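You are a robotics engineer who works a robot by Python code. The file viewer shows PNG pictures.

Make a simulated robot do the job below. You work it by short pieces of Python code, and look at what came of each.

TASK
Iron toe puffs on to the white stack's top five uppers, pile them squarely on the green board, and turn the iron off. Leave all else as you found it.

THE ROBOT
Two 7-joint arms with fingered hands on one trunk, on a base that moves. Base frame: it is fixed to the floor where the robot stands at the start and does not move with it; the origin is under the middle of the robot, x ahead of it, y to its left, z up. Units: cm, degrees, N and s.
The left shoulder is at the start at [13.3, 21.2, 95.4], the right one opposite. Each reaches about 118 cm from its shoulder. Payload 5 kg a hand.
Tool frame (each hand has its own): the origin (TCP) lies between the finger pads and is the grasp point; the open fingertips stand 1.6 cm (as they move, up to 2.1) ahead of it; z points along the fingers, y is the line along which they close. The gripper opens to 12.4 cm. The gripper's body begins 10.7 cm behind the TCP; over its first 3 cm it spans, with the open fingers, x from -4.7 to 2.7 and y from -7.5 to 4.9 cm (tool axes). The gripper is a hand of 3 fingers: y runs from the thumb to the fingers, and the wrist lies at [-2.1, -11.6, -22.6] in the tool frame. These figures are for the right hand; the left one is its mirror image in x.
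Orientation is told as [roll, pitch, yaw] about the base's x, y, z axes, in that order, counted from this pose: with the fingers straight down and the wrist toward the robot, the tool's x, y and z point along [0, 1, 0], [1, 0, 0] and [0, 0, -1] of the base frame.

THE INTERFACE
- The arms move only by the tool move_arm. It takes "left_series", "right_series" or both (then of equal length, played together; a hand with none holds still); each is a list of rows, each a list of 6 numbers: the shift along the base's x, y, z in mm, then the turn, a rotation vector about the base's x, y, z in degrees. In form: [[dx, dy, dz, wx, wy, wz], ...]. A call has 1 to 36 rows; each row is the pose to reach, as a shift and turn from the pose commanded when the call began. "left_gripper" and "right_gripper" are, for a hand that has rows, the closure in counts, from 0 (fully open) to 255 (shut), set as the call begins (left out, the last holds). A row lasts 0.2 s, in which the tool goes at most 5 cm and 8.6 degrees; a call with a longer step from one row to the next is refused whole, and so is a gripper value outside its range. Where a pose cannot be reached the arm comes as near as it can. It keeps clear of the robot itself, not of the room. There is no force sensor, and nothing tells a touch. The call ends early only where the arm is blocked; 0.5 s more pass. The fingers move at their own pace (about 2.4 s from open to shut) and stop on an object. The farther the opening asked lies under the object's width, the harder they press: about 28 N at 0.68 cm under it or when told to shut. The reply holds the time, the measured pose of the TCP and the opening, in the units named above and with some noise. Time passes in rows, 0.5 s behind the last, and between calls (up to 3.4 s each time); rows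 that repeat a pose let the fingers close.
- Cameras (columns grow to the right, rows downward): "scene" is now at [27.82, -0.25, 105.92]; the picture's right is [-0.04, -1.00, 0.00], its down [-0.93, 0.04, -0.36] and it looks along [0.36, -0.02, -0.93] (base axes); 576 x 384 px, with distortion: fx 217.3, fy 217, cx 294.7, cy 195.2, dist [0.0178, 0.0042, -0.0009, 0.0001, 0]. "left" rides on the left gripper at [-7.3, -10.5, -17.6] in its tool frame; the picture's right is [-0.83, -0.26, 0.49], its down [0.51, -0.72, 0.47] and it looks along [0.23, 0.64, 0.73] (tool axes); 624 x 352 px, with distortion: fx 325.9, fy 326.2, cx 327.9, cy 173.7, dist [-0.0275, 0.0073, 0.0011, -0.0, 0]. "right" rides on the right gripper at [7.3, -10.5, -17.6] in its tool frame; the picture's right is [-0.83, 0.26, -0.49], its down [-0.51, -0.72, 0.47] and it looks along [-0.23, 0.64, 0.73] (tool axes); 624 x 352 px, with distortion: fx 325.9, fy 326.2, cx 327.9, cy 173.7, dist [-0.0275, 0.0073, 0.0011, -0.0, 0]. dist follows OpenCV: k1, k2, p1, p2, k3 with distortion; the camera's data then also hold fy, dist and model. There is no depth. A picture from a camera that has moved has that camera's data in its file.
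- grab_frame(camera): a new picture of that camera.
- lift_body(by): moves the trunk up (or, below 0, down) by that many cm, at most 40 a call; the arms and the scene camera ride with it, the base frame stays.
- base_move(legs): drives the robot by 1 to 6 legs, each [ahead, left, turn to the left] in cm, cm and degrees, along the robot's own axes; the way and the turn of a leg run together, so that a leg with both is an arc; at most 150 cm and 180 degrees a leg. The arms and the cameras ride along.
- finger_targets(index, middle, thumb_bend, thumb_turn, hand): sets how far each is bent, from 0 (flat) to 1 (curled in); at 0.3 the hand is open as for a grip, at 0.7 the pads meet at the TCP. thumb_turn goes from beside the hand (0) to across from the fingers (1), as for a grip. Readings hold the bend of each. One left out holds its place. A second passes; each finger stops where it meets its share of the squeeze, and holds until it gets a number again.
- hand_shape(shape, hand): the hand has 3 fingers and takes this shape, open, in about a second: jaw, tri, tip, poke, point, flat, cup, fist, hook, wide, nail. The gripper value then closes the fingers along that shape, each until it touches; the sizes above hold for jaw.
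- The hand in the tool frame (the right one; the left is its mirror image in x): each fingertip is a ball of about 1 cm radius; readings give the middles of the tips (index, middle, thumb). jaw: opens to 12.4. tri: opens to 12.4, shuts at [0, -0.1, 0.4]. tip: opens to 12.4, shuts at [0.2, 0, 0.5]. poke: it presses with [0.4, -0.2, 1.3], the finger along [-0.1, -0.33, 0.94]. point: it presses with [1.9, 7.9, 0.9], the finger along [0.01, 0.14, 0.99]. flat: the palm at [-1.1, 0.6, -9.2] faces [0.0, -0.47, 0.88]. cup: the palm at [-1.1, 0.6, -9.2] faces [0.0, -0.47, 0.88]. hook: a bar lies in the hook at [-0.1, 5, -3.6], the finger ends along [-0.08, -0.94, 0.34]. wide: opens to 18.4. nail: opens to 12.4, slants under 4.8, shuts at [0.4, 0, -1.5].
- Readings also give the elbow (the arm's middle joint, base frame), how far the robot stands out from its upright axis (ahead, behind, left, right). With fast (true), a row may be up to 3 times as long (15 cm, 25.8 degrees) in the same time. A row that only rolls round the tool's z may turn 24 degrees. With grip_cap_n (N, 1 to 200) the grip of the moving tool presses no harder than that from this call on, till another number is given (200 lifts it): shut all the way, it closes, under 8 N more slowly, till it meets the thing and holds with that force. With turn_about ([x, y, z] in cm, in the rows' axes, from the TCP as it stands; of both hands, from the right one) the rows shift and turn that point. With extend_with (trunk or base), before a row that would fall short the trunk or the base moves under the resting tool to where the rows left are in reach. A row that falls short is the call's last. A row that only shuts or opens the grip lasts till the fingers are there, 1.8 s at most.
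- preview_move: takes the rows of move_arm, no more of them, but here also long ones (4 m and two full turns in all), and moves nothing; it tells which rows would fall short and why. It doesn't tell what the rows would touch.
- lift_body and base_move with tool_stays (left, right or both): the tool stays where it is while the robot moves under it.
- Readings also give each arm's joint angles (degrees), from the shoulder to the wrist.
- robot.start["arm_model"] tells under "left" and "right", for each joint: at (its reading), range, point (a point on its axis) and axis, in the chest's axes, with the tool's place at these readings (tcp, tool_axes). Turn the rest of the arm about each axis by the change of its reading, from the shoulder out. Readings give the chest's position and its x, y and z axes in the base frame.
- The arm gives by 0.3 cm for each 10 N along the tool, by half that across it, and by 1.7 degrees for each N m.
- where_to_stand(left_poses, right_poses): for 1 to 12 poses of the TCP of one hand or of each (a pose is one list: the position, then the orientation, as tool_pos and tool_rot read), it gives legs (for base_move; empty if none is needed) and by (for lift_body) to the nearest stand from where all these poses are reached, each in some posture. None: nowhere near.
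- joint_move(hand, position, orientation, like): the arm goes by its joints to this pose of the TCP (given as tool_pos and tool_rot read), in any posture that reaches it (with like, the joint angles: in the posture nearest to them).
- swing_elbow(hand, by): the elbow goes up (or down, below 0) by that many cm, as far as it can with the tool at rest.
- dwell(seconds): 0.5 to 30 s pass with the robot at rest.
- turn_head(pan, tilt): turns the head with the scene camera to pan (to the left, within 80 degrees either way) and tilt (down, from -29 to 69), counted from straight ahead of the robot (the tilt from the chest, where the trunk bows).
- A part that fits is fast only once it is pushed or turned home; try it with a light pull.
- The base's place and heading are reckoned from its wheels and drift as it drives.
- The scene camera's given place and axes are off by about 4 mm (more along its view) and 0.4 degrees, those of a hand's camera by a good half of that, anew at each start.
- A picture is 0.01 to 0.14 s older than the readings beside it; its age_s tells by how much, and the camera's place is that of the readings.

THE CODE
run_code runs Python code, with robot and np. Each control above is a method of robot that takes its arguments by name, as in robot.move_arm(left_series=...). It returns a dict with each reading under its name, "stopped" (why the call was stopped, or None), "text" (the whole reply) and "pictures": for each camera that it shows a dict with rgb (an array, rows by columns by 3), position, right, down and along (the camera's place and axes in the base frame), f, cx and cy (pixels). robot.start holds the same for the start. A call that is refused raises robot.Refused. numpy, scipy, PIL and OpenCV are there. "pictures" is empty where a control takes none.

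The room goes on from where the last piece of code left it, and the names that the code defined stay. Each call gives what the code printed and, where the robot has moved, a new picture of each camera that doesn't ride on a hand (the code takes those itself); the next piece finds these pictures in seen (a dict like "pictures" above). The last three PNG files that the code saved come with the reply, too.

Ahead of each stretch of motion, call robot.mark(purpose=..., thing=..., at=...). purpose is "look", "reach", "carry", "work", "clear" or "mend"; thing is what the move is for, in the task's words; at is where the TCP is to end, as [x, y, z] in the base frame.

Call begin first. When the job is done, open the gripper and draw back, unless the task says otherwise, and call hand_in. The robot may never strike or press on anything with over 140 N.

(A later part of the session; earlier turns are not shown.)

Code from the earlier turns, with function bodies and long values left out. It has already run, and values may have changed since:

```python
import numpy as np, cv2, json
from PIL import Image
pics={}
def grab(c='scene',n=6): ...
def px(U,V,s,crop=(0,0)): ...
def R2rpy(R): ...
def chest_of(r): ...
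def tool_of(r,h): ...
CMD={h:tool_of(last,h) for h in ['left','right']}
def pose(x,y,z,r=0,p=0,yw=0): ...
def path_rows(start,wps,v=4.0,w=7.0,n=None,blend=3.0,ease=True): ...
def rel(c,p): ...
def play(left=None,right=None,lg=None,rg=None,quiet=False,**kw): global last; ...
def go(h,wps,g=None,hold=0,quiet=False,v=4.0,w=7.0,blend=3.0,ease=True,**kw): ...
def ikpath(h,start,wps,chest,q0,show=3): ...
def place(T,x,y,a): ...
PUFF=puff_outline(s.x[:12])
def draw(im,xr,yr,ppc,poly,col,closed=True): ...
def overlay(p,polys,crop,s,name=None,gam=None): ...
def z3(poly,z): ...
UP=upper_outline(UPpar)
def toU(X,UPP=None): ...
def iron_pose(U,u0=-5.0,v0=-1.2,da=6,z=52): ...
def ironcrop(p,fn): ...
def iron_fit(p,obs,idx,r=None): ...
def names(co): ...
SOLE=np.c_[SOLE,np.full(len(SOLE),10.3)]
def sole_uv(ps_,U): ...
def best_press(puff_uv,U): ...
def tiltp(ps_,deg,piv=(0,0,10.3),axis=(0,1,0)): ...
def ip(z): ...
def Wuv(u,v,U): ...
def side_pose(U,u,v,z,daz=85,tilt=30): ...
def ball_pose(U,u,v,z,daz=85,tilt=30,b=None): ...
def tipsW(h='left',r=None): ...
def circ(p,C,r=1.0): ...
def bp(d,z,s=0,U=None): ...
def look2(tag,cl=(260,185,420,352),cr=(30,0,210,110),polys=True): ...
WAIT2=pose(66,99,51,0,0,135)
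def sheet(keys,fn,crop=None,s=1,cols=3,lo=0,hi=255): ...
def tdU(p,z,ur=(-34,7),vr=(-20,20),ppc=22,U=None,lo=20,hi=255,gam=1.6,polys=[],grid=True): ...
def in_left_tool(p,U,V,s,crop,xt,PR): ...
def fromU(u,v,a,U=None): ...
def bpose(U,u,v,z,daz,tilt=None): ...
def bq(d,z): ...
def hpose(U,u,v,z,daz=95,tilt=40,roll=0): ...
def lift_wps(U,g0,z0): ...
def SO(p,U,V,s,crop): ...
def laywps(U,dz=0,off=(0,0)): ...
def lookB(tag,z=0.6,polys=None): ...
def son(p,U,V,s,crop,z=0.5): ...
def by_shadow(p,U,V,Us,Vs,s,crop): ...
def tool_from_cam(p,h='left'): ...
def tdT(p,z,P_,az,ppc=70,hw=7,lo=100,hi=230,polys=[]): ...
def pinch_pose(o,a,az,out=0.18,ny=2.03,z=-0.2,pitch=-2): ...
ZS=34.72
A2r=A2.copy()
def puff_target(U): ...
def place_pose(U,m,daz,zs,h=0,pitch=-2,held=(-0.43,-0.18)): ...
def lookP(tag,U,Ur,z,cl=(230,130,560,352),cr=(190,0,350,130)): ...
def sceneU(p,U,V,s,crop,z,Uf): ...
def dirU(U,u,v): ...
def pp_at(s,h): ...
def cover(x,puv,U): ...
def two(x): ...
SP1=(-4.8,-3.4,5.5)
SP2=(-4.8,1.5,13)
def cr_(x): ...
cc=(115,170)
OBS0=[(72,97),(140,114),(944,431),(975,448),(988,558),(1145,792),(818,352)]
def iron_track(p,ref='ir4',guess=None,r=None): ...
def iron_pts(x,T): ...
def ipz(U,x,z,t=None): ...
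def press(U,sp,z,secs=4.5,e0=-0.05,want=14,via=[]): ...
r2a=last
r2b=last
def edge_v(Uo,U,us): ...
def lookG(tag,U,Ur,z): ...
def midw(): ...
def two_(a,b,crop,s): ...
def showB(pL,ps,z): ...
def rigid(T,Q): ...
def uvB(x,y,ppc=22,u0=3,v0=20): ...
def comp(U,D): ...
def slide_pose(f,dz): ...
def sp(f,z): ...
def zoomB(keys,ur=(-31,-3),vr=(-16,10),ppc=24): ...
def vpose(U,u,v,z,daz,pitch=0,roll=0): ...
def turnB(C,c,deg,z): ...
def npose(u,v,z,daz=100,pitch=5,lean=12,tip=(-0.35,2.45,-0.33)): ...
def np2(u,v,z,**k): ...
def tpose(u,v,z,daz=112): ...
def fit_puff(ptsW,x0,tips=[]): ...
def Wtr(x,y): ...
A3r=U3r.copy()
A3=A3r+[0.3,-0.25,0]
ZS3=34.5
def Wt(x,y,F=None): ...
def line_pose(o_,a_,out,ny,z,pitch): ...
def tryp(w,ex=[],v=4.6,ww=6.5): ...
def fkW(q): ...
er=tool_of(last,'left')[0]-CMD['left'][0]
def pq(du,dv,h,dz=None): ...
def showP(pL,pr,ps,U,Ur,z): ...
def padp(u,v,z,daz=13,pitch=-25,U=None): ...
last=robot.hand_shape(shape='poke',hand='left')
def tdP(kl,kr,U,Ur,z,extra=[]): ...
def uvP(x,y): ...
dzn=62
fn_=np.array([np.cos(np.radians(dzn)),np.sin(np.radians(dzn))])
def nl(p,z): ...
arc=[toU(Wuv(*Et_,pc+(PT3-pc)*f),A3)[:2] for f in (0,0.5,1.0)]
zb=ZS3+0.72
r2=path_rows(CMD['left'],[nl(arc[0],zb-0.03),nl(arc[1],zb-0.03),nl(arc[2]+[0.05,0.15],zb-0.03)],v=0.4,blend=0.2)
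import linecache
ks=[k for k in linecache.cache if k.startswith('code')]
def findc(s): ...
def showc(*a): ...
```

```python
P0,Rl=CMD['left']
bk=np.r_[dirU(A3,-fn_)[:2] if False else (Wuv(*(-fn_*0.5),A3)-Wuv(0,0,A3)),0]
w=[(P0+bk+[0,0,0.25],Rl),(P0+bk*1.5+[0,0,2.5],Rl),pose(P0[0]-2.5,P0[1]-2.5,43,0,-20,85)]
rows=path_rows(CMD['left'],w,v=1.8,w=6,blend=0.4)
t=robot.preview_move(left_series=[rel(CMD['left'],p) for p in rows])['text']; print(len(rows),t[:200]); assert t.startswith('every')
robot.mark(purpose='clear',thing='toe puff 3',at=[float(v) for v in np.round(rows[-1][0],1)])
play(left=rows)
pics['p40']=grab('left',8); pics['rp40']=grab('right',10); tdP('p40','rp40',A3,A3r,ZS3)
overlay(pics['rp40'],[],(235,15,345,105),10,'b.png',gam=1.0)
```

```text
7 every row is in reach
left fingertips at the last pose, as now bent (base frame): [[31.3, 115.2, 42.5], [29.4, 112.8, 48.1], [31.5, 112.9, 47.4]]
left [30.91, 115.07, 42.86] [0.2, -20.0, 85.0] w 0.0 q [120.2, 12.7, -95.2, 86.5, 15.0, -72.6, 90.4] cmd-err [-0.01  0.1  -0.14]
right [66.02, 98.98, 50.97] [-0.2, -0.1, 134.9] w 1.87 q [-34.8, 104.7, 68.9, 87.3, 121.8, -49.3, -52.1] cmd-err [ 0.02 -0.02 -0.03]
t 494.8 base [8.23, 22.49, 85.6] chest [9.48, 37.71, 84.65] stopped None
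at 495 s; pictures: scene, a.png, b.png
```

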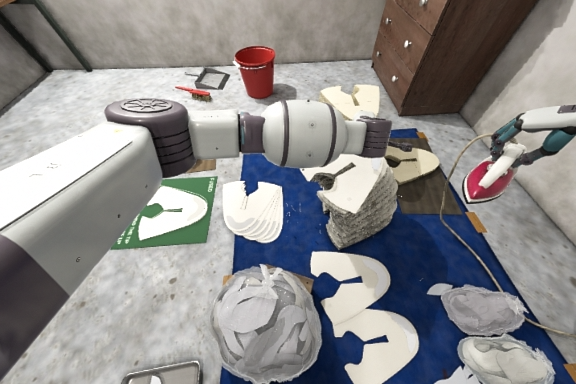

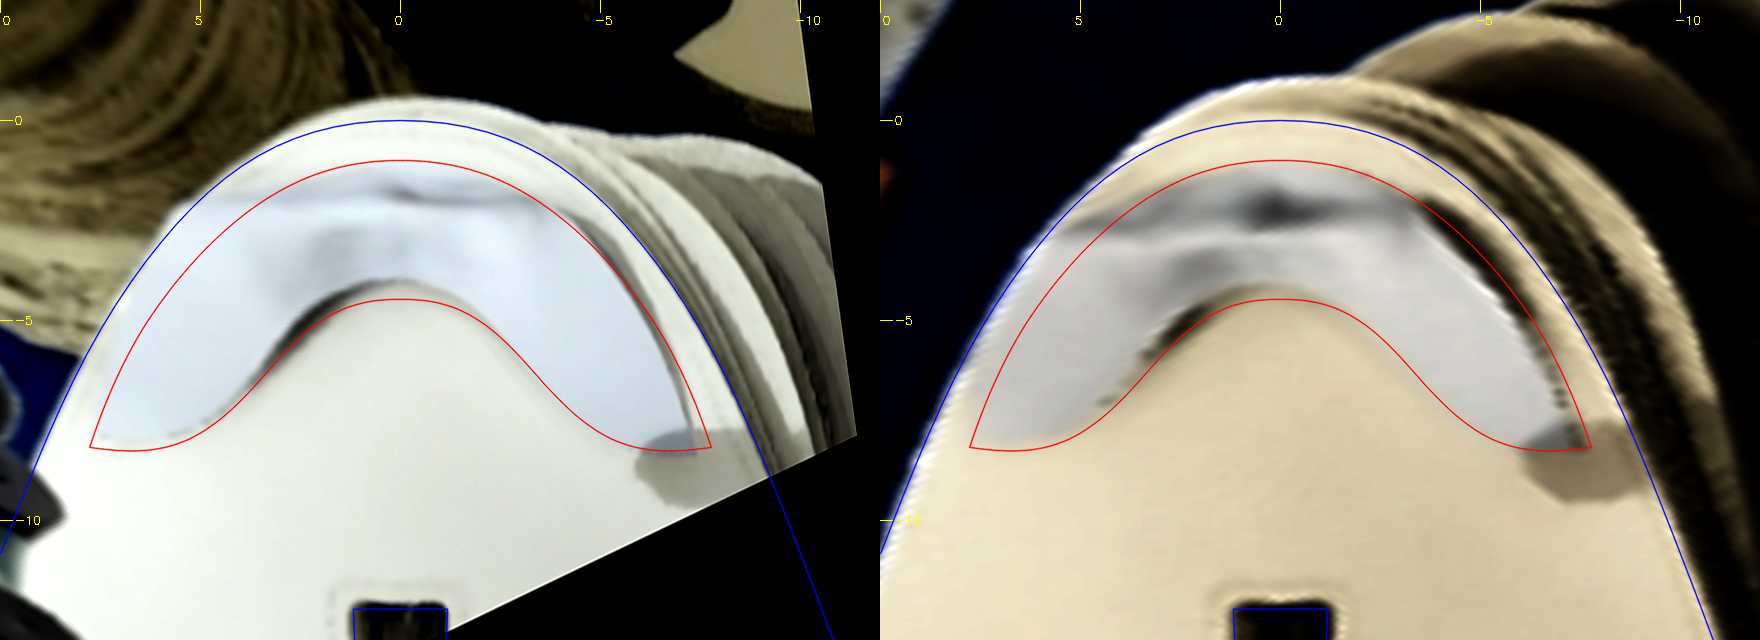

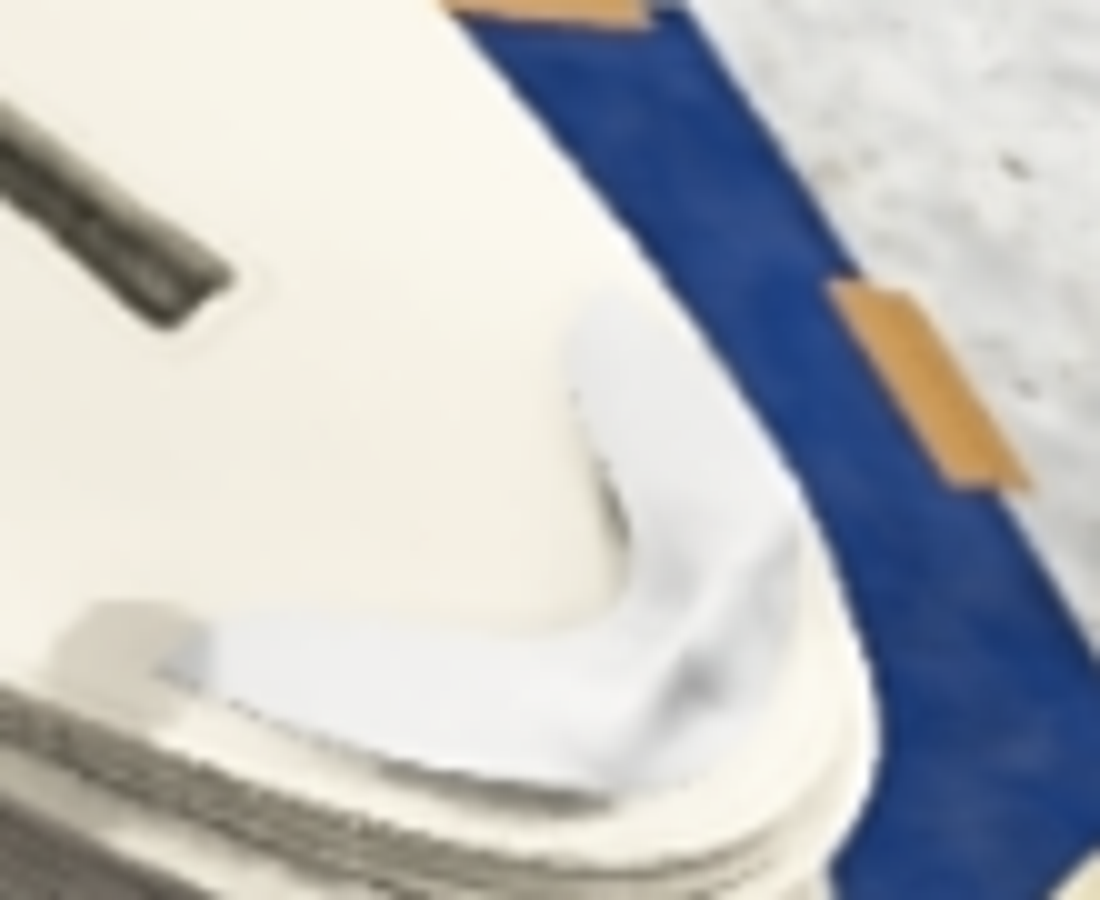

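```python
PARK=bpose(A3,-33,-15,44,50); print(PARK[0],R2rpy(PARK[1]))
ITILT=6.0
cands={'A':[pose(27,108,47,0,-5,30),pose(24,100,48,0,20,-30),PARK],
'B':[pose(25,108,48,15,-5,35),pose(21,100,49,15,28,-30),PARK],
'C':[pose(27,108,47,0,-10,30),pose(25,102,48,0,10,-20),pose(22,97,48,0,32,-60),PARK]}
q0=np.array(last['left_joint angles']); ch=chest_of(last)
for k,w in cands.items():
    rows=path_rows(CMD['left'],w,v=4,w=7.8,blend=4)
    t=robot.preview_move(left_series=[rel(CMD['left'],p) for p in rows])['text']; print(k,len(rows),t.split('left fingertips')[0][:300])
    ikpath('left',CMD['left'],w,ch,q0,show=4)
ex=[pose(55,104,52,0,0,100),ipz(A3r,SP1,51),ipz(A3r,SP1,45),ipz(A3r,SP1,43.3),ipz(A3r,SP2,45),ipz(A3r,SP2,43.3)]
print(robot.preview_move(right_series=[rel(CMD['right'],p) for p in ex])['text'][:300])
print([ (np.round(p[0],1),np.round(R2rpy(p[1]),1)) for p in ex])
```

```text
[22.17 89.21 46.19] [  0.    50.   -92.35]
A 26 every row is in reach

0 [ 30. 114.  44.] [  1. -18.  77.] [122.  16. -96.  90.  18. -67.  85.] err 0.0 0.0 dq 6 el [-18.  86.  70.]
4 [ 28. 110.  46.] [ 2. -9. 46.] [ 131.   24. -102.   94.   45.  -42.   54.] err 0.0 0.0 dq 10 el [-24.  87.  77.]
8 [ 26. 106.  47.] [ 2.  0. 17.] [ 136.   24. -103.   90.   87.  -39.   -2.] err 0.0 0.0 dq 12 el [-24.  87.  81.]
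12 [ 25. 102.  48.] [  3.  13. -12.] [ 136.   20. -101.   87.  101.  -57.  -36.] err 0.0 0.0 dq 7 el [-21.  88.  81.]
16 [24. 98. 48.] [  3.  25. -41.] [ 139.   16. -104.   92.   99.  -67.  -55.] err 0.0 0.0 dq 3 el [-18.  88.  84.]
20 [23. 93. 47.] [  5.  40. -68.] [ 143.   15. -110.  107.   85.  -68.  -64.] err 0.0 0.0 dq 4 el [-17.  88.  87.]
23 [22. 89. 46.] [ -0.  50. -92.] [ 146.   13. -116.  117.   73.  -69.  -69.] err 0.0 0.0 dq 4 el [-15.  88.  89.]
B 25 every row is in reach

0 [ 30. 114.  44.] [  3. -19.  77.] [122.  16. -96.  90.  18. -69.  85.] err 0.0 0.0 dq 6 el [-17.  87.  70.]
4 [ 26. 110.  47.] [13. -9. 46.] [ 132.   23. -103.   99.   36.  -52.   56.] err 0.0 0.0 dq 8 el [-24.  87.  78.]
8 [ 24. 106.  48.] [19.  4. 18.] [ 143.   24. -112.  101.   62.  -41.   18.] err 0.0 0.0 dq 10 el [-24.  87.  86.]
12 [ 22. 102.  49.] [ 19.  19. -10.] [ 147.   22. -114.  100.   85.  -45.  -23.] err 0.0 0.0 dq 9 el [-23.  87.  89.]
16 [21. 98. 48.] [ 15.  33. -40.] [ 149.   18. -116.  103.   90.  -55.  -49.] err 0.0 0.0 dq 4 el [-20.  87.  91.]
20 [22. 92. 47.] [  8.  45. -72.] [ 152.   12. -121.  113.   82.  -58.  -61.] err 0.0 0.0 dq 3 el [-15.  87.  93.]
22 [22. 89. 46.] [  0.  50. -92.] [ 154.    8. -123.  117.   77.  -60.  -66.] err 0.0 0.0 dq 3 el [-12.  87.  94.]
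C 27 every row is in reach

0 [ 30. 114.  44.] [  1. -19.  77.] [122.  16. -96.  90.  18. -67.  85.] err 0.0 0.0 dq 6 el [-18.  86.  70.]
4 [ 28. 110.  46.] [  1. -13.  45.] [ 131.   25. -103.   96.   40.  -38.   57.] err 0.0 0.0 dq 9 el [-25.  86.  77.]
8 [ 26. 106.  47.] [ 2. -4. 15.] [ 138.   25. -108.   91.   93.  -31.   -7.] err 0.0 0.0 dq 17 el [-25.  87.  82.]
12 [ 25. 103.  48.] [  1.   8. -15.] [ 136.   21. -101.   85.  109.  -55.  -44.] err 0.0 0.0 dq 7 el [-21.  88.  81.]
16 [23. 99. 48.] [  2.  23. -42.] [ 140.   17. -106.   90.  104.  -66.  -60.] err 0.0 0.0 dq 3 el [-18.  88.  84.]
20 [22. 94. 47.] [  1.  38. -70.] [ 145.   14. -112.  104.   91.  -68.  -68.] err 0.0 0.0 dq 5 el [-16.  88.  88.]
23 [22. 89. 46.] [  0.  50. -92.] [ 147.   12. -117.  117.   74.  -67.  -69.] err 0.0 0.0 dq 6 el [-15.  88.  90.]
right hand would fall short: row 5, 6 (row 5: joint 2 at its end (1 is at the shoulder); short by 0.9 cm and 1.0 degrees; another posture of the arm reaches the last pose; with extend_with the robot looks for a place from which the rows are in reach)
right fingertips at the last pose, as now bent (b
[(array([ 55., 104.,  52.]), array([  0.,   0., 100.])), (array([ 38.1, 115. ,  51. ]), array([-6. ,  0. , 44.4])), (array([ 38.1, 115. ,  45. ]), array([-6. ,  0. , 44.4])), (array([ 38.1, 115. ,  43.3]), array([-6. ,  0. , 44.4])), (array([ 35.1, 118.8,  45. ]), array([-6. ,  0. , 51.8])), (array([ 35.1, 118.8,  43.3]), array([-6. ,  0. , 51.8]))]
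at 495 s; pictures: scene
```

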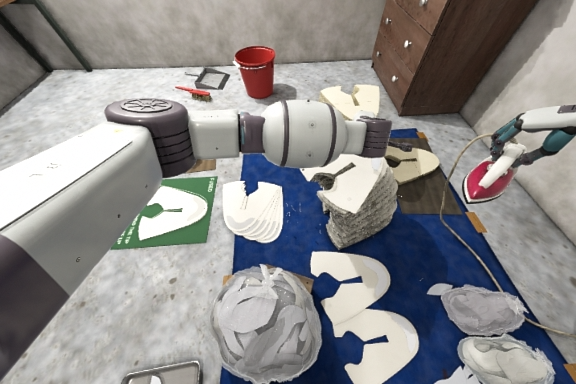

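```python
from matplotlib.path import Path as MP
def sole_uv(ps_,U): return np.array([toU(q,U)[:2] for q in SOLE@ps_[1].T+ps_[0]])
puv=PUFF-[1,0]+[0.1,0.1]
def cover(sps,U):
    D=np.array([[cv2.pointPolygonTest(sole_uv(iron_pose(U,*x),U).astype(np.float32),(float(a),float(b)),True) for a,b in puv[::2]] for x in sps]); return np.round(D.max(0).min(),2),np.round(D.min(1),2)
def iron_rows(U,sps,z,start=None):
    rr=path_rows(CMD['right'] if start is None else start,[pose(55,104,52,0,0,100),ipz(U,sps[0],51),ipz(U,sps[0],46.6)],v=4.5,w=8,blend=2.5)
    ex=[ipz(U,sps[0],z)]
    for a,b in zip(sps[:-1],sps[1:]): ex+=[ipz(U,a,z+1.6)]+path_rows(ipz(U,a,z+1.6),[ipz(U,b,z+1.6)],v=2.5,ease=False)+[ipz(U,b,z)]
    return rr+ex
for sps in [[SP1,SP2],[SP1,(-4.8,0.5,13)],[SP1,(-5,1.0,18)],[SP1,(-5.0,0.0,16)],[(-4.8,-3.4,5.5),(-4.8,-0.5,14)]]:
    rr=iron_rows(A3r,sps,43.2)
    print(sps,cover(sps,A3r),len(rr),robot.preview_move(right_series=[rel(CMD['right'],p) for p in rr])['text'].split('\n')[0][:150])
im=np.full((700,900,3),255,np.uint8); xr=(-14,3.5); yr=(-11,14); ppc=36
draw(im,xr,yr,ppc,UP,(0,0,0)); draw(im,xr,yr,ppc,puv,(0,160,0))
for x,col in [(SP1,(255,0,0)),(SP2,(0,0,255)),((-5,0.0,16),(200,0,200))]: draw(im,xr,yr,ppc,sole_uv(iron_pose(A3r,*x),A3r),col)
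Image.fromarray(im).save('a.png')
print(robot.start['arm_model']['right'][1] if isinstance(robot.start['arm_model']['right'],list) else list(robot.start['arm_model']['right'].keys()))
```

```text
[(-4.8, -3.4, 5.5), (-4.8, 1.5, 13)] (np.float64(0.91), array([-1.23, -0.88])) 19 right hand would fall short: row 18, 19 (row 18: joint 2 at its end (1 is at the shoulder); short by 0.9 cm and 1.0 degrees; another posture of the ar
[(-4.8, -3.4, 5.5), (-4.8, 0.5, 13)] (np.float64(0.59), array([-1.23, -0.3 ])) 19 every row is in reach
[(-4.8, -3.4, 5.5), (-5, 1.0, 18)] (np.float64(0.57), array([-1.23, -0.88])) 19 every row is in reach
[(-4.8, -3.4, 5.5), (-5.0, 0.0, 16)] (np.float64(0.19), array([-1.23, -0.32])) 19 every row is in reach
[(-4.8, -3.4, 5.5), (-4.8, -0.5, 14)] (np.float64(0.24), array([-1.23, -0.15])) 19 every row is in reach
['at', 'range', 'point', 'axis', 'slides', 'tcp', 'tool_axes']
at 495 s; pictures: scene, a.png
```

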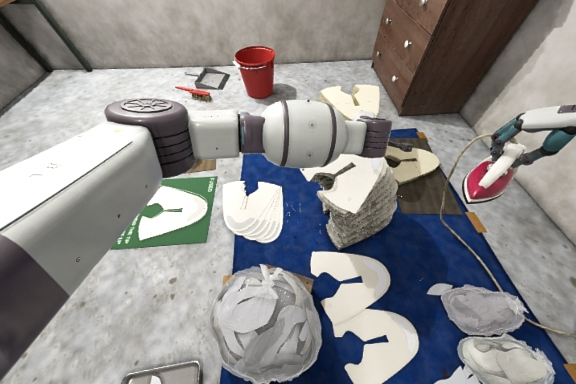

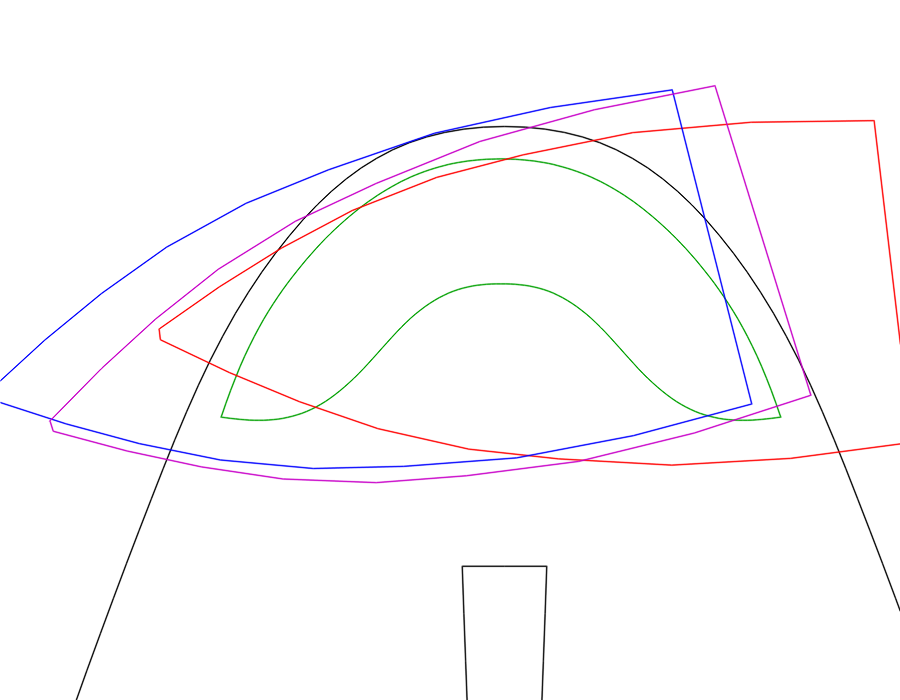

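```python
SP2c=(-4.7,0.8,14.5); print(cover([SP1,SP2c],A3r))
rr=iron_rows(A3r,[SP1,SP2c],43.1); print(robot.preview_move(right_series=[rel(CMD['right'],p) for p in rr])['text'].split('\n')[0][:150])
ll=path_rows(CMD['left'],cands['A'],v=4,w=7.8,blend=4)
rr=path_rows(CMD['right'],[pose(55,104,52,0,0,100),ipz(A3r,SP1,51),ipz(A3r,SP1,46.6)],v=3,w=6.5,blend=2.5)
print(len(ll),len(rr))
rr=[CMD['right']]*max(2,len(ll)-len(rr)+2)+rr
N=max(len(ll),len(rr)); ll2=ll+[ll[-1]]*(N-len(ll)); rr2=rr+[rr[-1]]*(N-len(rr))
t=robot.preview_move(left_series=[rel(CMD['left'],p) for p in ll2],right_series=[rel(CMD['right'],p) for p in rr2])['text']; print(t[:200])
print([round(float(np.linalg.norm(a[0]-b[0])),0) for a,b in zip(ll2,rr2)])
assert t.startswith('every')
robot.mark(purpose='carry',thing='iron (to toe puff 3)',at=[float(v) for v in np.round(ipz(A3r,SP1,43.4)[0],1)])
play(left=ll,right=rr)
print(last['right_fingertips'],last['right_elbow'],last['left_elbow'])
pL=grab('left',6); pics['i3a']=pL; pr=grab('right',4); pics['ri3a']=pr
xi=iron_track(pr)
overlay(pL,[(z3(place(UP,*A3),ZS3),(0,0,255)),(z3(place(PUFF,*puff_target(A3)),ZS3+0.1),(255,0,0))],(0,0,624,352),2,'b.png',gam=1.2)
overlay(pr,[(z3(place(UP,*A3r),ZS3),(0,0,255)),(z3(place(PUFF,*puff_target(A3r)),ZS3+0.1),(255,0,0))],(0,0,624,352),2,'a.png',gam=1.2)
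```

```text
(np.float64(0.78), array([-1.23, -0.67]))
every row is in reach
26 17
every row is in reach
left fingertips at the last pose, as now bent (base frame): [[21.8, 89.5, 45.7], [23.3, 85.1, 50.0], [21.2, 85.7, 49.6]]
right fingertips at the last pose, as now bent (base fram
[39.0, 39.0, 39.0, 39.0, 40.0, 40.0, 40.0, 40.0, 40.0, 41.0, 41.0, 40.0, 39.0, 37.0, 35.0, 34.0, 32.0, 31.0, 30.0, 29.0, 29.0, 29.0, 29.0, 30.0, 30.0, 31.0, 30.0, 30.0]
left [22.2, 89.38, 46.2] [0.1, 49.7, -92.3] w 0.0 q [146.2, 12.5, -116.5, 116.7, 73.2, -68.1, -69.5] cmd-err [0.03 0.17 0.01]
right [38.25, 114.95, 46.58] [-5.7, 0.0, 44.3] w 1.97 q [-37.1, 146.1, 64.6, 88.2, 58.0, -78.8, 102.8] cmd-err [ 0.13 -0.03 -0.01]
t 500.9 base [8.23, 22.49, 85.6] chest [9.34, 37.52, 84.98] stopped None
[[0.82, 1.78, 0.4], [-1.48, 1.78, 0.48], [0.16, -2.11, 0.3]] [57.6, 76.68, 85.43] [-15.25, 88.1, 89.01]
1 [ -7.5 -17. ] 1.0; 2 [-1. -2.] 0.95; 4 [-2. -1.] 0.95; 5 [-5.   15.75] 0.45; 6 [16.  -3.5] 0.83; 
fit [-0.4   0.68 -1.   15.15 10.73  7.47] [  1.7  -0.5   5.    0.5   5.3   0.8  -1.2  -0.7 -11.2   0.1]
at 501 s; pictures: scene, b.png, a.png
```

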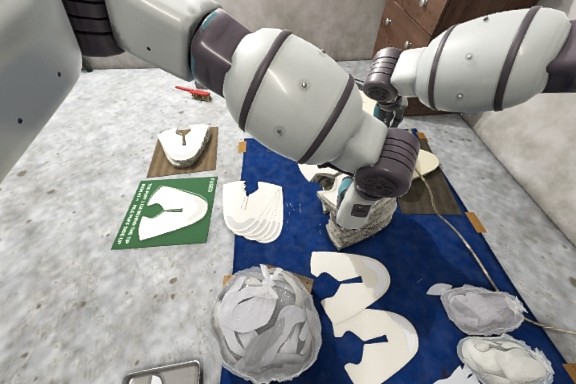

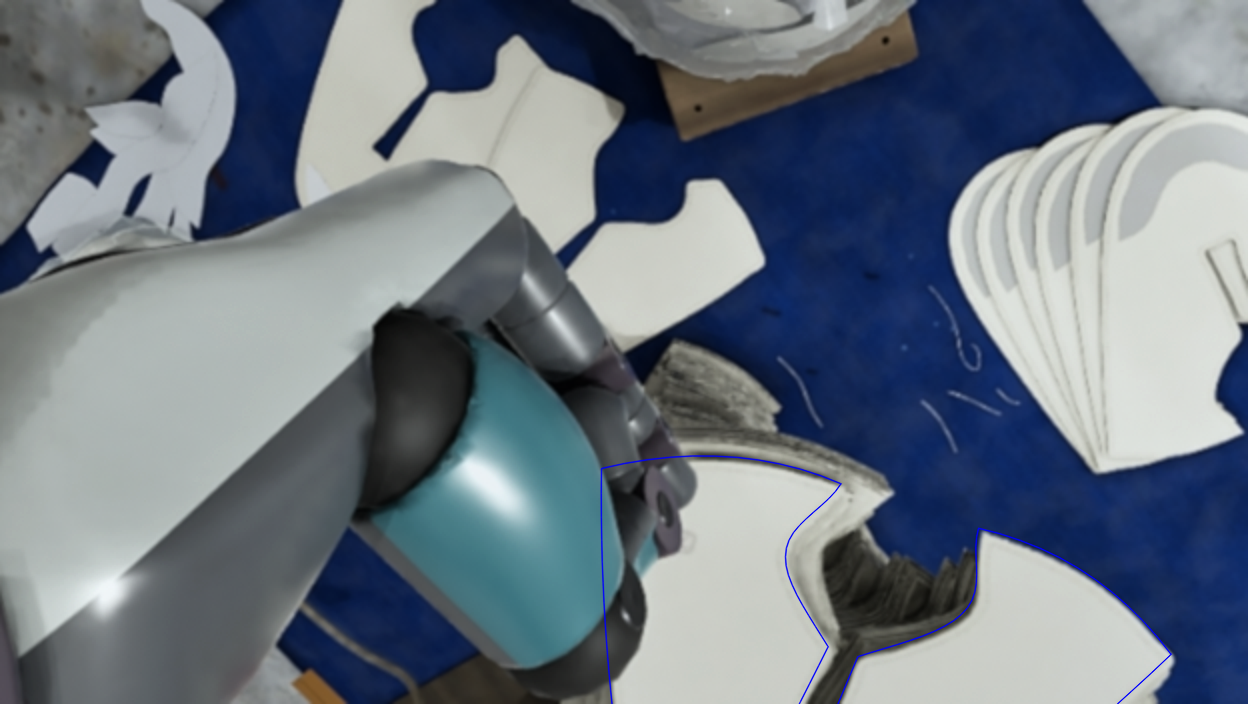

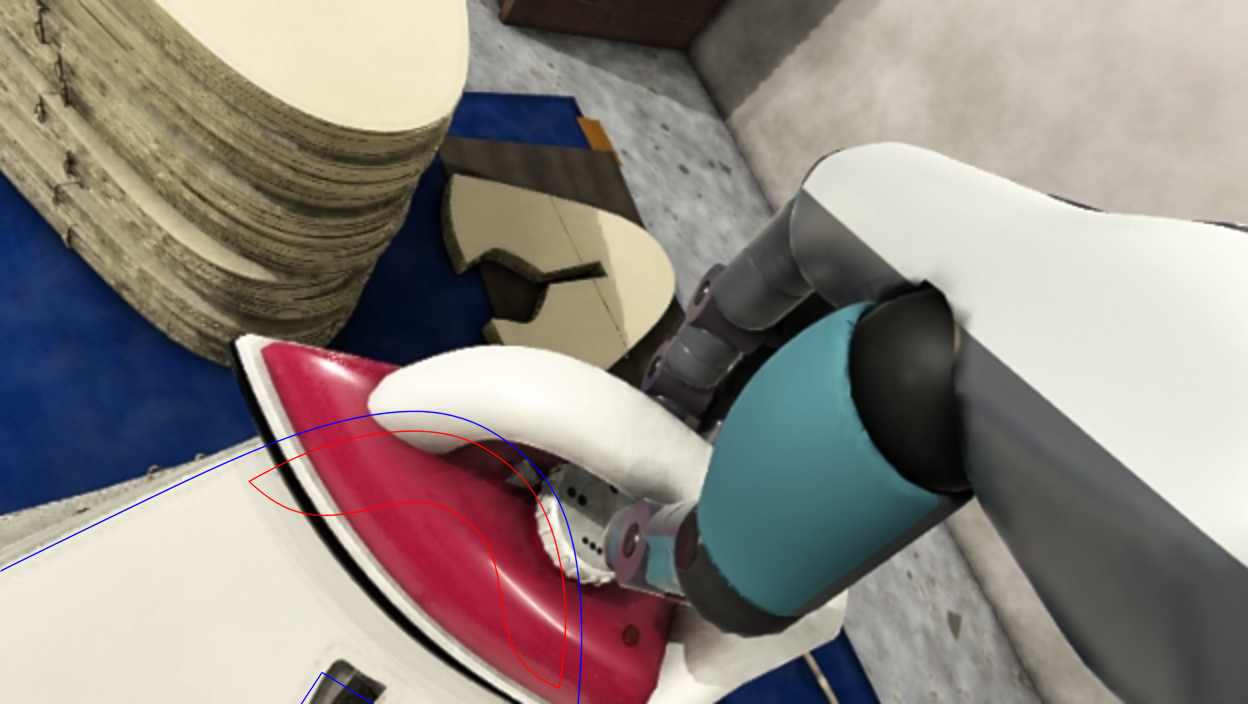

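```python
def cr_(x): return np.array(Image.fromarray(x).crop((100,150,440,352)).resize((850,505),Image.BICUBIC))
Image.fromarray(np.vstack([np.hstack([cr_(pics['ir4']['rgb']),cr_(pics['ri2a']['rgb'])]),np.hstack([cr_(pics['rp40']['rgb']),cr_(pics['ri3a']['rgb'])])])).save('a.png')
print([np.round(px(*o,5.5,cc),1) for o in OBS0])
```

```text
[array([127.7, 187.2]), array([140. , 190.3]), array([286.2, 248. ]), array([291.9, 251. ]), array([294.2, 271. ]), array([322.8, 313.6]), array([263.3, 233.6])]
at 501 s; pictures: a.png
```

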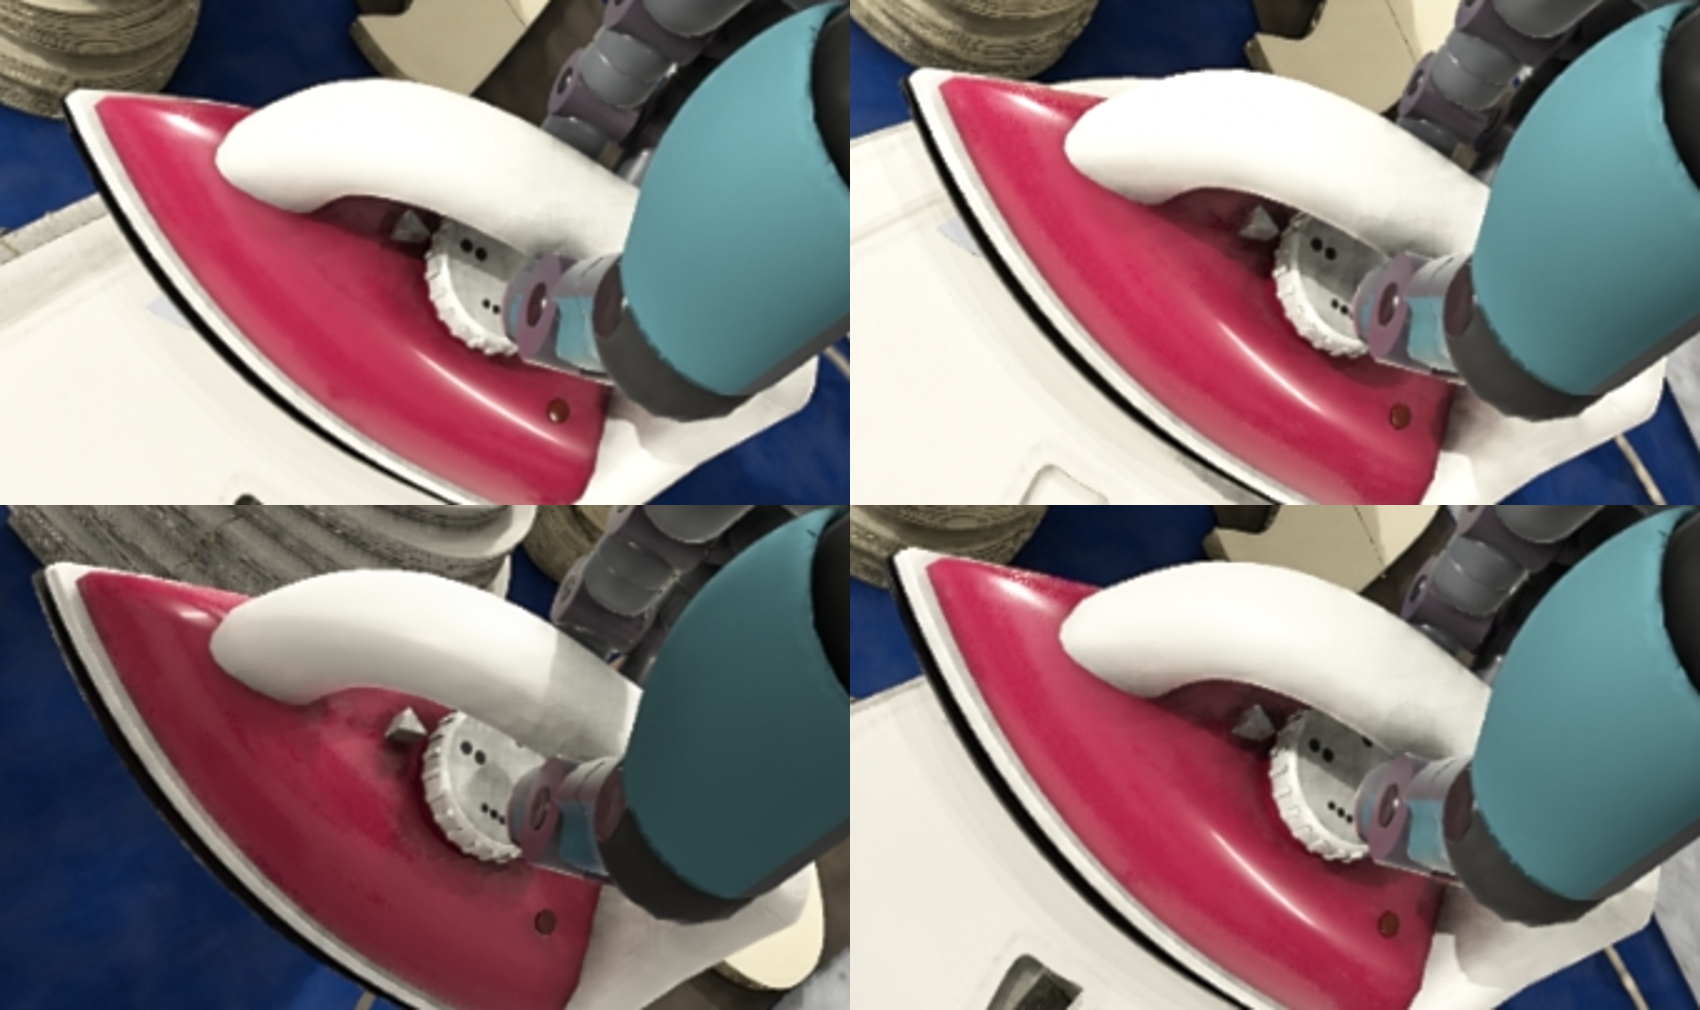

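```python
def iron_track2(p,g={1:(-7.5,-17),2:(-1,-2),4:(-2,-1),5:(-8,3.2),6:(-2.8,-1.6)},r=None,ref='ir4',S1=28,S2=12):
    A=pics[ref]['rgb'].astype(np.float32); B=p['rgb'].astype(np.float32)
    def feat(im): 
        s=im.sum(2)+30; return np.dstack([(im[...,0]-im[...,1])/s*4,np.log(s)*0.5]).astype(np.float32)
    FA=cv2.resize(feat(A),None,fx=4,fy=4,interpolation=cv2.INTER_CUBIC); FB=cv2.resize(feat(B),None,fx=4,fy=4,interpolation=cv2.INTER_CUBIC)
    out=[];idx=[]; ng={}
    for i in [1,2,4,5,6]:
        u,v=px(*OBS0[i],5.5,cc); U,V=int(round((u+.5)*4)),int(round((v+.5)*4)); h=24; S=S1 if i==1 else S2
        gu,gv=int(round(g[i][0]*4)),int(round(g[i][1]*4))
        ch=[0] if i==1 else [0,1]
        T=np.ascontiguousarray(FA[V-h:V+h,U-h:U+h][...,ch]); W=np.ascontiguousarray(FB[V+gv-h-S:V+gv+h+S,U+gu-h-S:U+gu+h+S][...,ch])
        M=cv2.matchTemplate(W,T,cv2.TM_CCOEFF_NORMED); _,mx,_,loc=cv2.minMaxLoc(M); d=(np.array(loc)-S+[gu,gv])/4
        out.append((OBS0[i][0]+d[0]*5.5,OBS0[i][1]+d[1]*5.5)); idx.append(i); print(i,d,round(mx,2),end='; '); ng[i]=tuple(d)
    x,res,XI=iron_fit(p,out,idx,r); print(); print('fit',np.round(x,2),res); return x,ng,XI
xi,IG,XI=iron_track2(pics['ri3a'])
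print(np.round(XI(np.array([[13,0.5,10.3],[0,0,10.3],[-7.3,0,10.3],[0,4.5,10.3],[0,-4.5,10.3]])),2))
print('nominal',np.round(np.array([[13,0.5,10.3],[0,0,10.3],[-7.3,0,10.3],[0,4.5,10.3],[0,-4.5,10.3]])@iron_pose(A3r,*SP1,z=46.6)[1].T+iron_pose(A3r,*SP1,z=46.6)[0],2))
x2=iron_track(pics['ri2a']); x3=iron_track(pics['rf2'])
for k_,r_ in (('pr2a',r2a),('pr2b',r2b)):
    x=iron_track(pics[k_],r=r_); P_,R_=tool_of(r_,'right'); print(np.round(iron_pts(x,np.array([[13,0.5,10.3],[0,0,10.3],[-7.3,0,10.3],[0,4.5,10.3],[0,-4.5,10.3]]))@R_.T+P_,2)[:,2])
```

```text
1 [ -7.5 -17. ] 1.0; 2 [-1. -2.] 0.95; 4 [-2. -1.] 0.95; 5 [-7.25  3.  ] 0.41; 6 [-1.25 -4.5 ] 0.28; 
fit [ 0.11 -0.13 -0.92  2.13  8.66  2.94] [-0.   0.2 -0.3 -0.6 -0.4  0.2 -0.2 -0.1  0.8  0.3]
[[ 29.05 125.36  37.84]
 [ 37.23 115.26  37.2 ]
 [ 42.03 109.77  36.83]
 [ 40.6  118.23  37.04]
 [ 33.85 112.29  37.36]]
nominal [[ 29.83 124.17  36.3 ]
 [ 38.56 114.53  36.3 ]
 [ 43.66 109.31  36.3 ]
 [ 41.78 117.67  36.3 ]
 [ 35.34 111.38  36.3 ]]
1 [-2.25 -7.75] 1.0; 2 [ 0.   -0.25] 0.97; 4 [-0.75  0.25] 0.88; 5 [-3.    1.75] 0.63; 6 [ 0. -3.] 0.94; 
fit [-1.76 -1.26 -0.34  2.02  9.08 -2.26] [-0.   0.2 -0.3 -1.1 -0.2 -0.7 -0.3  0.2  0.7  1.2]
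1 [ -6.  -11.5] 0.99; 2 [-0.75 -1.  ] 0.95; 4 [-1.5  -0.25] 0.95; 5 [-5.    0.75] 0.43; 6 [-1.75 -4.5 ] 0.7; 
fit [-29.27   9.42  -0.39  18.52  -1.7  -86.36] [ 0.1  4.2 -0.1 -4.   0.8 -6.3 -5.   2.5  2.6  0.3]
1 [-1.75 -7.25] 1.0; 2 [ 1.25 -0.75] 0.97; 4 [ 1.   -0.25] 0.83; 5 [-1.5   0.75] 0.79; 6 [ 1.25 -2.25] 0.97; 
fit [-0.15  0.15 -0.61  0.42  5.5   1.59] [-0.  -0.1 -0.2 -0.5 -0.5  0.   0.1 -0.   0.6  0.6]
[34.45 34.3  34.21 34.28 34.31]
1 [ 0.25 -4.5 ] 0.98; 2 [ 2.   -0.25] 0.97; 4 [1.5 0. ] 0.91; 5 [0.5  0.75] 0.53; 6 [ 2.25 -1.25] 0.97; 
fit [-0.2   0.13 -0.73  0.18  4.26  1.33] [ 0.  -0.  -0.3 -0.4 -0.1  0.1 -0.  -0.1  0.3  0.4]
[34.21 34.34 34.41 34.34 34.33]
at 501 s; pictures: none, as the robot has not moved
```

```python
ITILT=6.3; ISH=1.15
S1=(-4.45,-3.4,7.5); S2=(-4.4,1.2,15.5)
ex=[ipz(A3r,S1,45),ipz(A3r,S1,43.2),ipz(A3r,S1,45),ipz(A3r,S2,45),ipz(A3r,S2,43.1)]
t=robot.preview_move(right_series=[rel(CMD['right'],p) for p in ex])['text']; print(t[:200]); assert t.startswith('every')
robot.mark(purpose='work',thing='toe puff 3 (press with the iron)',at=[float(v) for v in np.round(ipz(A3r,S1,43.3)[0],1)])
zp,pics['pr3a']=press(A3r,S1,43.3); r3a=last
zp,pics['pr3b']=press(A3r,S2,zp,via=[ipz(A3r,S1,zp+1.6),ipz(A3r,S2,zp+1.7)]); r3b=last
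robot.mark(purpose='clear',thing='iron',at=[66,99,51])
go('right',[ipz(A3r,S2,49),pose(53,105,52,0,0,95),WAIT2],v=3.2,w=7,blend=2.5)
pr=grab('right',10); pics['rf3']=pr
SP5=np.array([[13,0.5,10.3],[0,0,10.3],[-7.3,0,10.3],[0,4.5,10.3],[0,-4.5,10.3]])
for k_,r_ in (('pr3a',r3a),('pr3b',r3b),('rf3',last)):
    x,g_,XI=iron_track2(pics[k_],g={1:(-4,-11),2:(0.5,-1),4:(0,-0.5),5:(-4,2),6:(0,-2)},r=r_,S1=40,S2=18); print(np.round(XI(SP5)[:,2],2))
plr=[(place(UP,*A3r),(0,0,255)),(place(PUFF,*puff_target(A3r)),(255,0,0))]
Image.fromarray(tdU(pr,ZS3+0.1,ur=(-11,3),vr=(-10,10),ppc=50,U=A3r,polys=plr,lo=120,hi=255,gam=2.5)).save('a.png')
overlay(pr,[],(150,0,350,130),6,'b.png',gam=2)
```

```text
every row is in reach
right fingertips at the last pose, as now bent (base frame): [[36.5, 120.3, 42.7], [38.3, 118.9, 42.8], [34.8, 116.7, 42.9]]
z 43.3 F 15 dz 0.00 F2 13 err [0.02 0.14 0.34] [-6.4 -0.1 46.5] t 4.1
z 43.3 F 11 dz 0.00 F2 17 err [ 0.15 -0.01  0.47] [-6.6 -0.2 54.4] t 4.0
left [22.27, 89.38, 46.08] [0.1, 49.7, -92.3] w 0.0 q [146.2, 12.5, -116.5, 116.7, 73.2, -68.1, -69.4] cmd-err [ 0.1   0.17 -0.11]
right [66.15, 98.96, 50.93] [0.0, -0.2, 134.9] w 1.95 q [-48.8, 104.1, 86.0, 86.8, 117.2, -52.6, -50.4] cmd-err [ 0.15 -0.04 -0.07]
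t 515.2 base [8.23, 22.49, 85.6] chest [9.37, 37.58, 84.76] stopped None
1 [ -3.5 -14. ] 1.0; 2 [ 1.25 -1.75] 0.96; 4 [ 0.25 -1.  ] 0.94; 5 [-3.5   1.25] 0.63; 6 [ 1.   -5.75] 0.93; 
fit [-0.17 -0.24 -0.93  0.87  6.93  2.52] [-0.  -0.1 -0.4 -1.2 -0.3 -0.4  0.   0.   0.7  1.6]
[34.45 34.34 34.27 34.29 34.39]
1 [-2.   -9.25] 1.0; 2 [ 2.25 -1.25] 0.96; 4 [ 1.75 -1.  ] 0.85; 5 [-0.75  1.25] 0.54; 6 [ 2.25 -4.25] 0.92; 
fit [ 0.08 -0.12 -0.73  1.57  5.88  2.  ] [-0.  -0.1 -0.2 -1.1 -0.2 -0.1 -0.   0.   0.5  1.3]
[34.06 34.24 34.33 34.14 34.33]
1 [-9.75 -9.  ] 0.99; 2 [ 0.25 -0.25] 0.94; 4 [0.5  0.25] 0.95; 5 [ 0.5  -1.25] 0.58; 6 [ 1.75 -6.5 ] 0.46; 
fit [ 0.07 -0.55 -1.36 -0.92  6.09 -0.47] [ 0.2 -0.4  0.6 -2.2  0.6 -1.  -0.4  0.2 -1.1  3.4]
[43.44 42.05 41.28 42.14 41.96]
at 515 s; pictures: scene, a.png, b.png
```

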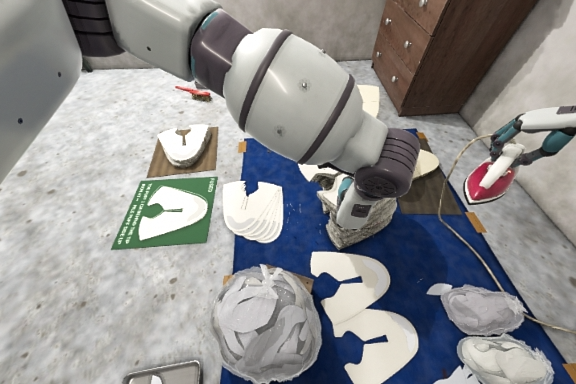

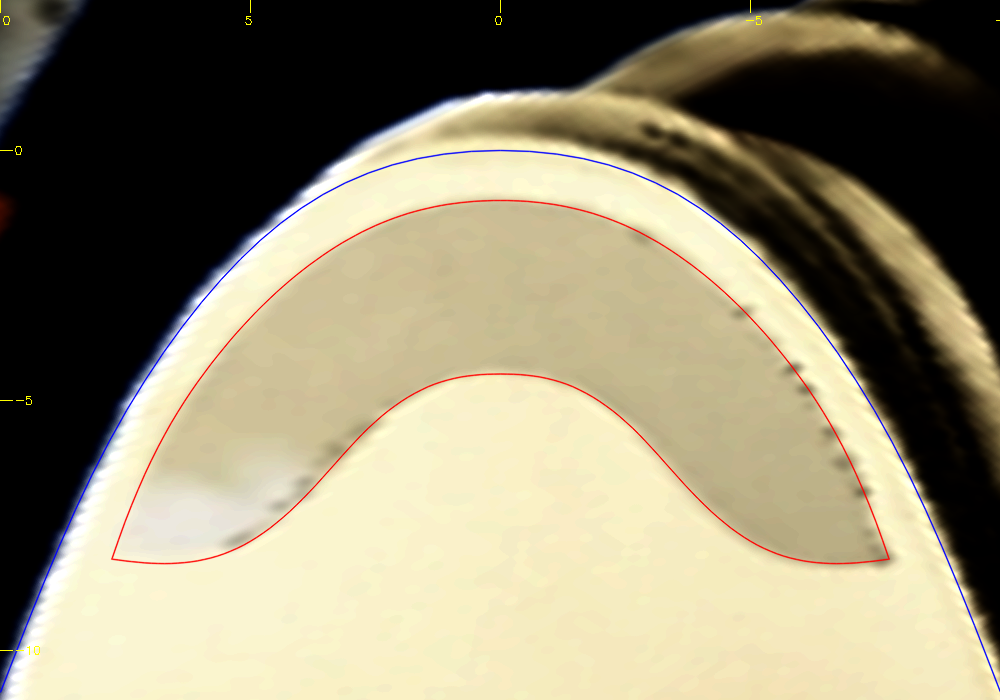

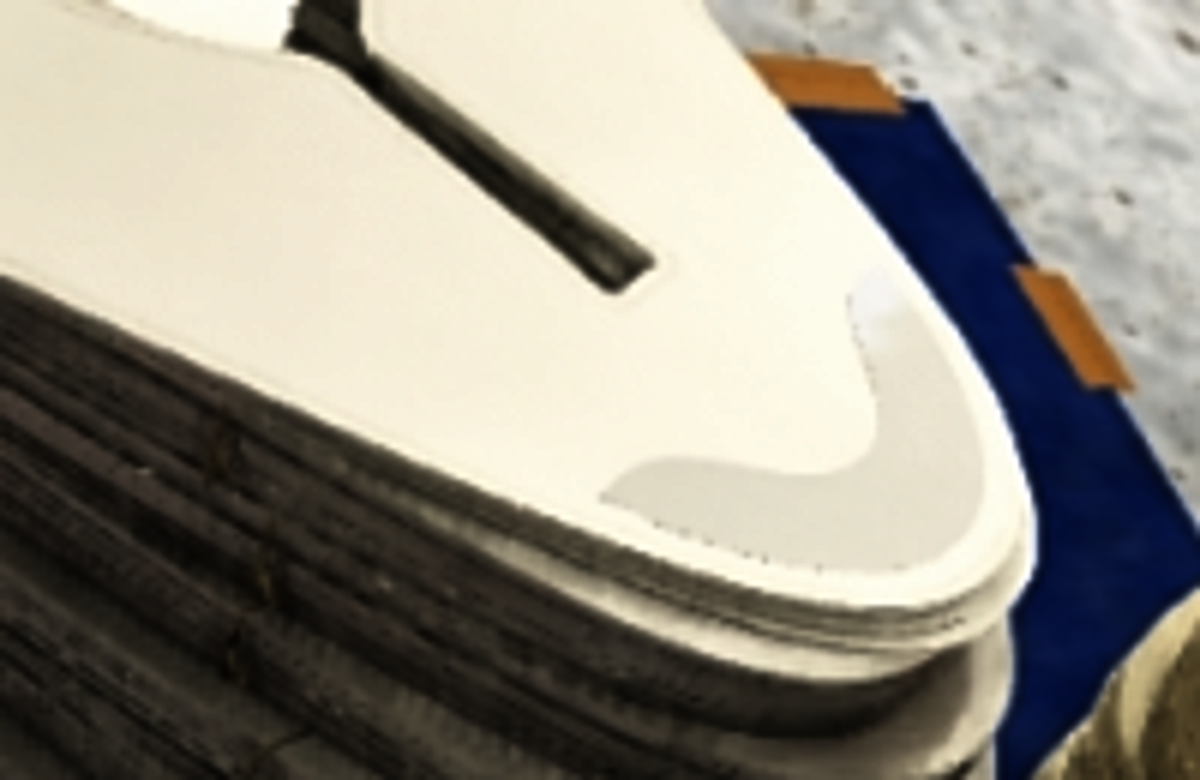

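```python
im=np.full((700,900,3),255,np.uint8); xr=(-14,3.5); yr=(-11,14); ppc=36
draw(im,xr,yr,ppc,UP,(0,0,0)); draw(im,xr,yr,ppc,PUFF-[1,0],(0,160,0))
for k_,r_,col in (('pr3a',r3a,(255,0,0)),('pr3b',r3b,(0,0,255))):
    x,g_,XI=iron_track2(pics[k_],g={1:(-4,-11),2:(0.5,-1),4:(0,-0.5),5:(-4,2),6:(0,-2)},r=r_,S1=40,S2=18)
    draw(im,xr,yr,ppc,np.array([toU(q,A3r)[:2] for q in XI(SOLE)]),col)
for k_,r_,col in (('pr2b',r2b,(200,0,200)),):
    x=iron_track(pics[k_],r=r_); P_,R_=tool_of(r_,'right'); draw(im,xr,yr,ppc,np.array([toU(q,A2r)[:2] for q in iron_pts(x,SOLE)@R_.T+P_]),col)
Image.fromarray(im).save('a.png')
ims=[]
for k_,U_,z_ in (('pr3a',A3r,ZS3),('pr3b',A3r,ZS3),('pr2b',A2r,ZS)):
    overlay(pics[k_],[(z3(place(UP,*U_),z_),(0,0,255)),(z3(place(PUFF,*puff_target(U_)),z_+0.1),(0,160,0))],(70,140,330,352),2.3,'b.png',gam=1.5); ims.append(np.array(Image.open('b.png')))
Image.fromarray(np.hstack(ims)).save('b.png')
Image.fromarray(np.hstack([cr_(pics['rp40']['rgb']),cr_(pics['rf3']['rgb'])])).save('c.png')
```

```text
1 [ -3.5 -14. ] 1.0; 2 [ 1.25 -1.75] 0.96; 4 [ 0.25 -1.  ] 0.94; 5 [-3.5   1.25] 0.63; 6 [ 1.   -5.75] 0.93; 
fit [-0.17 -0.24 -0.93  0.87  6.93  2.52] [-0.  -0.1 -0.4 -1.2 -0.3 -0.4  0.   0.   0.7  1.6]
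1 [-2.   -9.25] 1.0; 2 [ 2.25 -1.25] 0.96; 4 [ 1.75 -1.  ] 0.85; 5 [-0.75  1.25] 0.54; 6 [ 2.25 -4.25] 0.92; 
fit [ 0.08 -0.12 -0.73  1.57  5.88  2.  ] [-0.  -0.1 -0.2 -1.1 -0.2 -0.1 -0.   0.   0.5  1.3]
1 [ 0.25 -4.5 ] 0.98; 2 [ 2.   -0.25] 0.97; 4 [1.5 0. ] 0.91; 5 [0.5  0.75] 0.53; 6 [ 2.25 -1.25] 0.97; 
fit [-0.2   0.13 -0.73  0.18  4.26  1.33] [ 0.  -0.  -0.3 -0.4 -0.1  0.1 -0.  -0.1  0.3  0.4]
at 515 s; pictures: a.png, b.png, c.png
```

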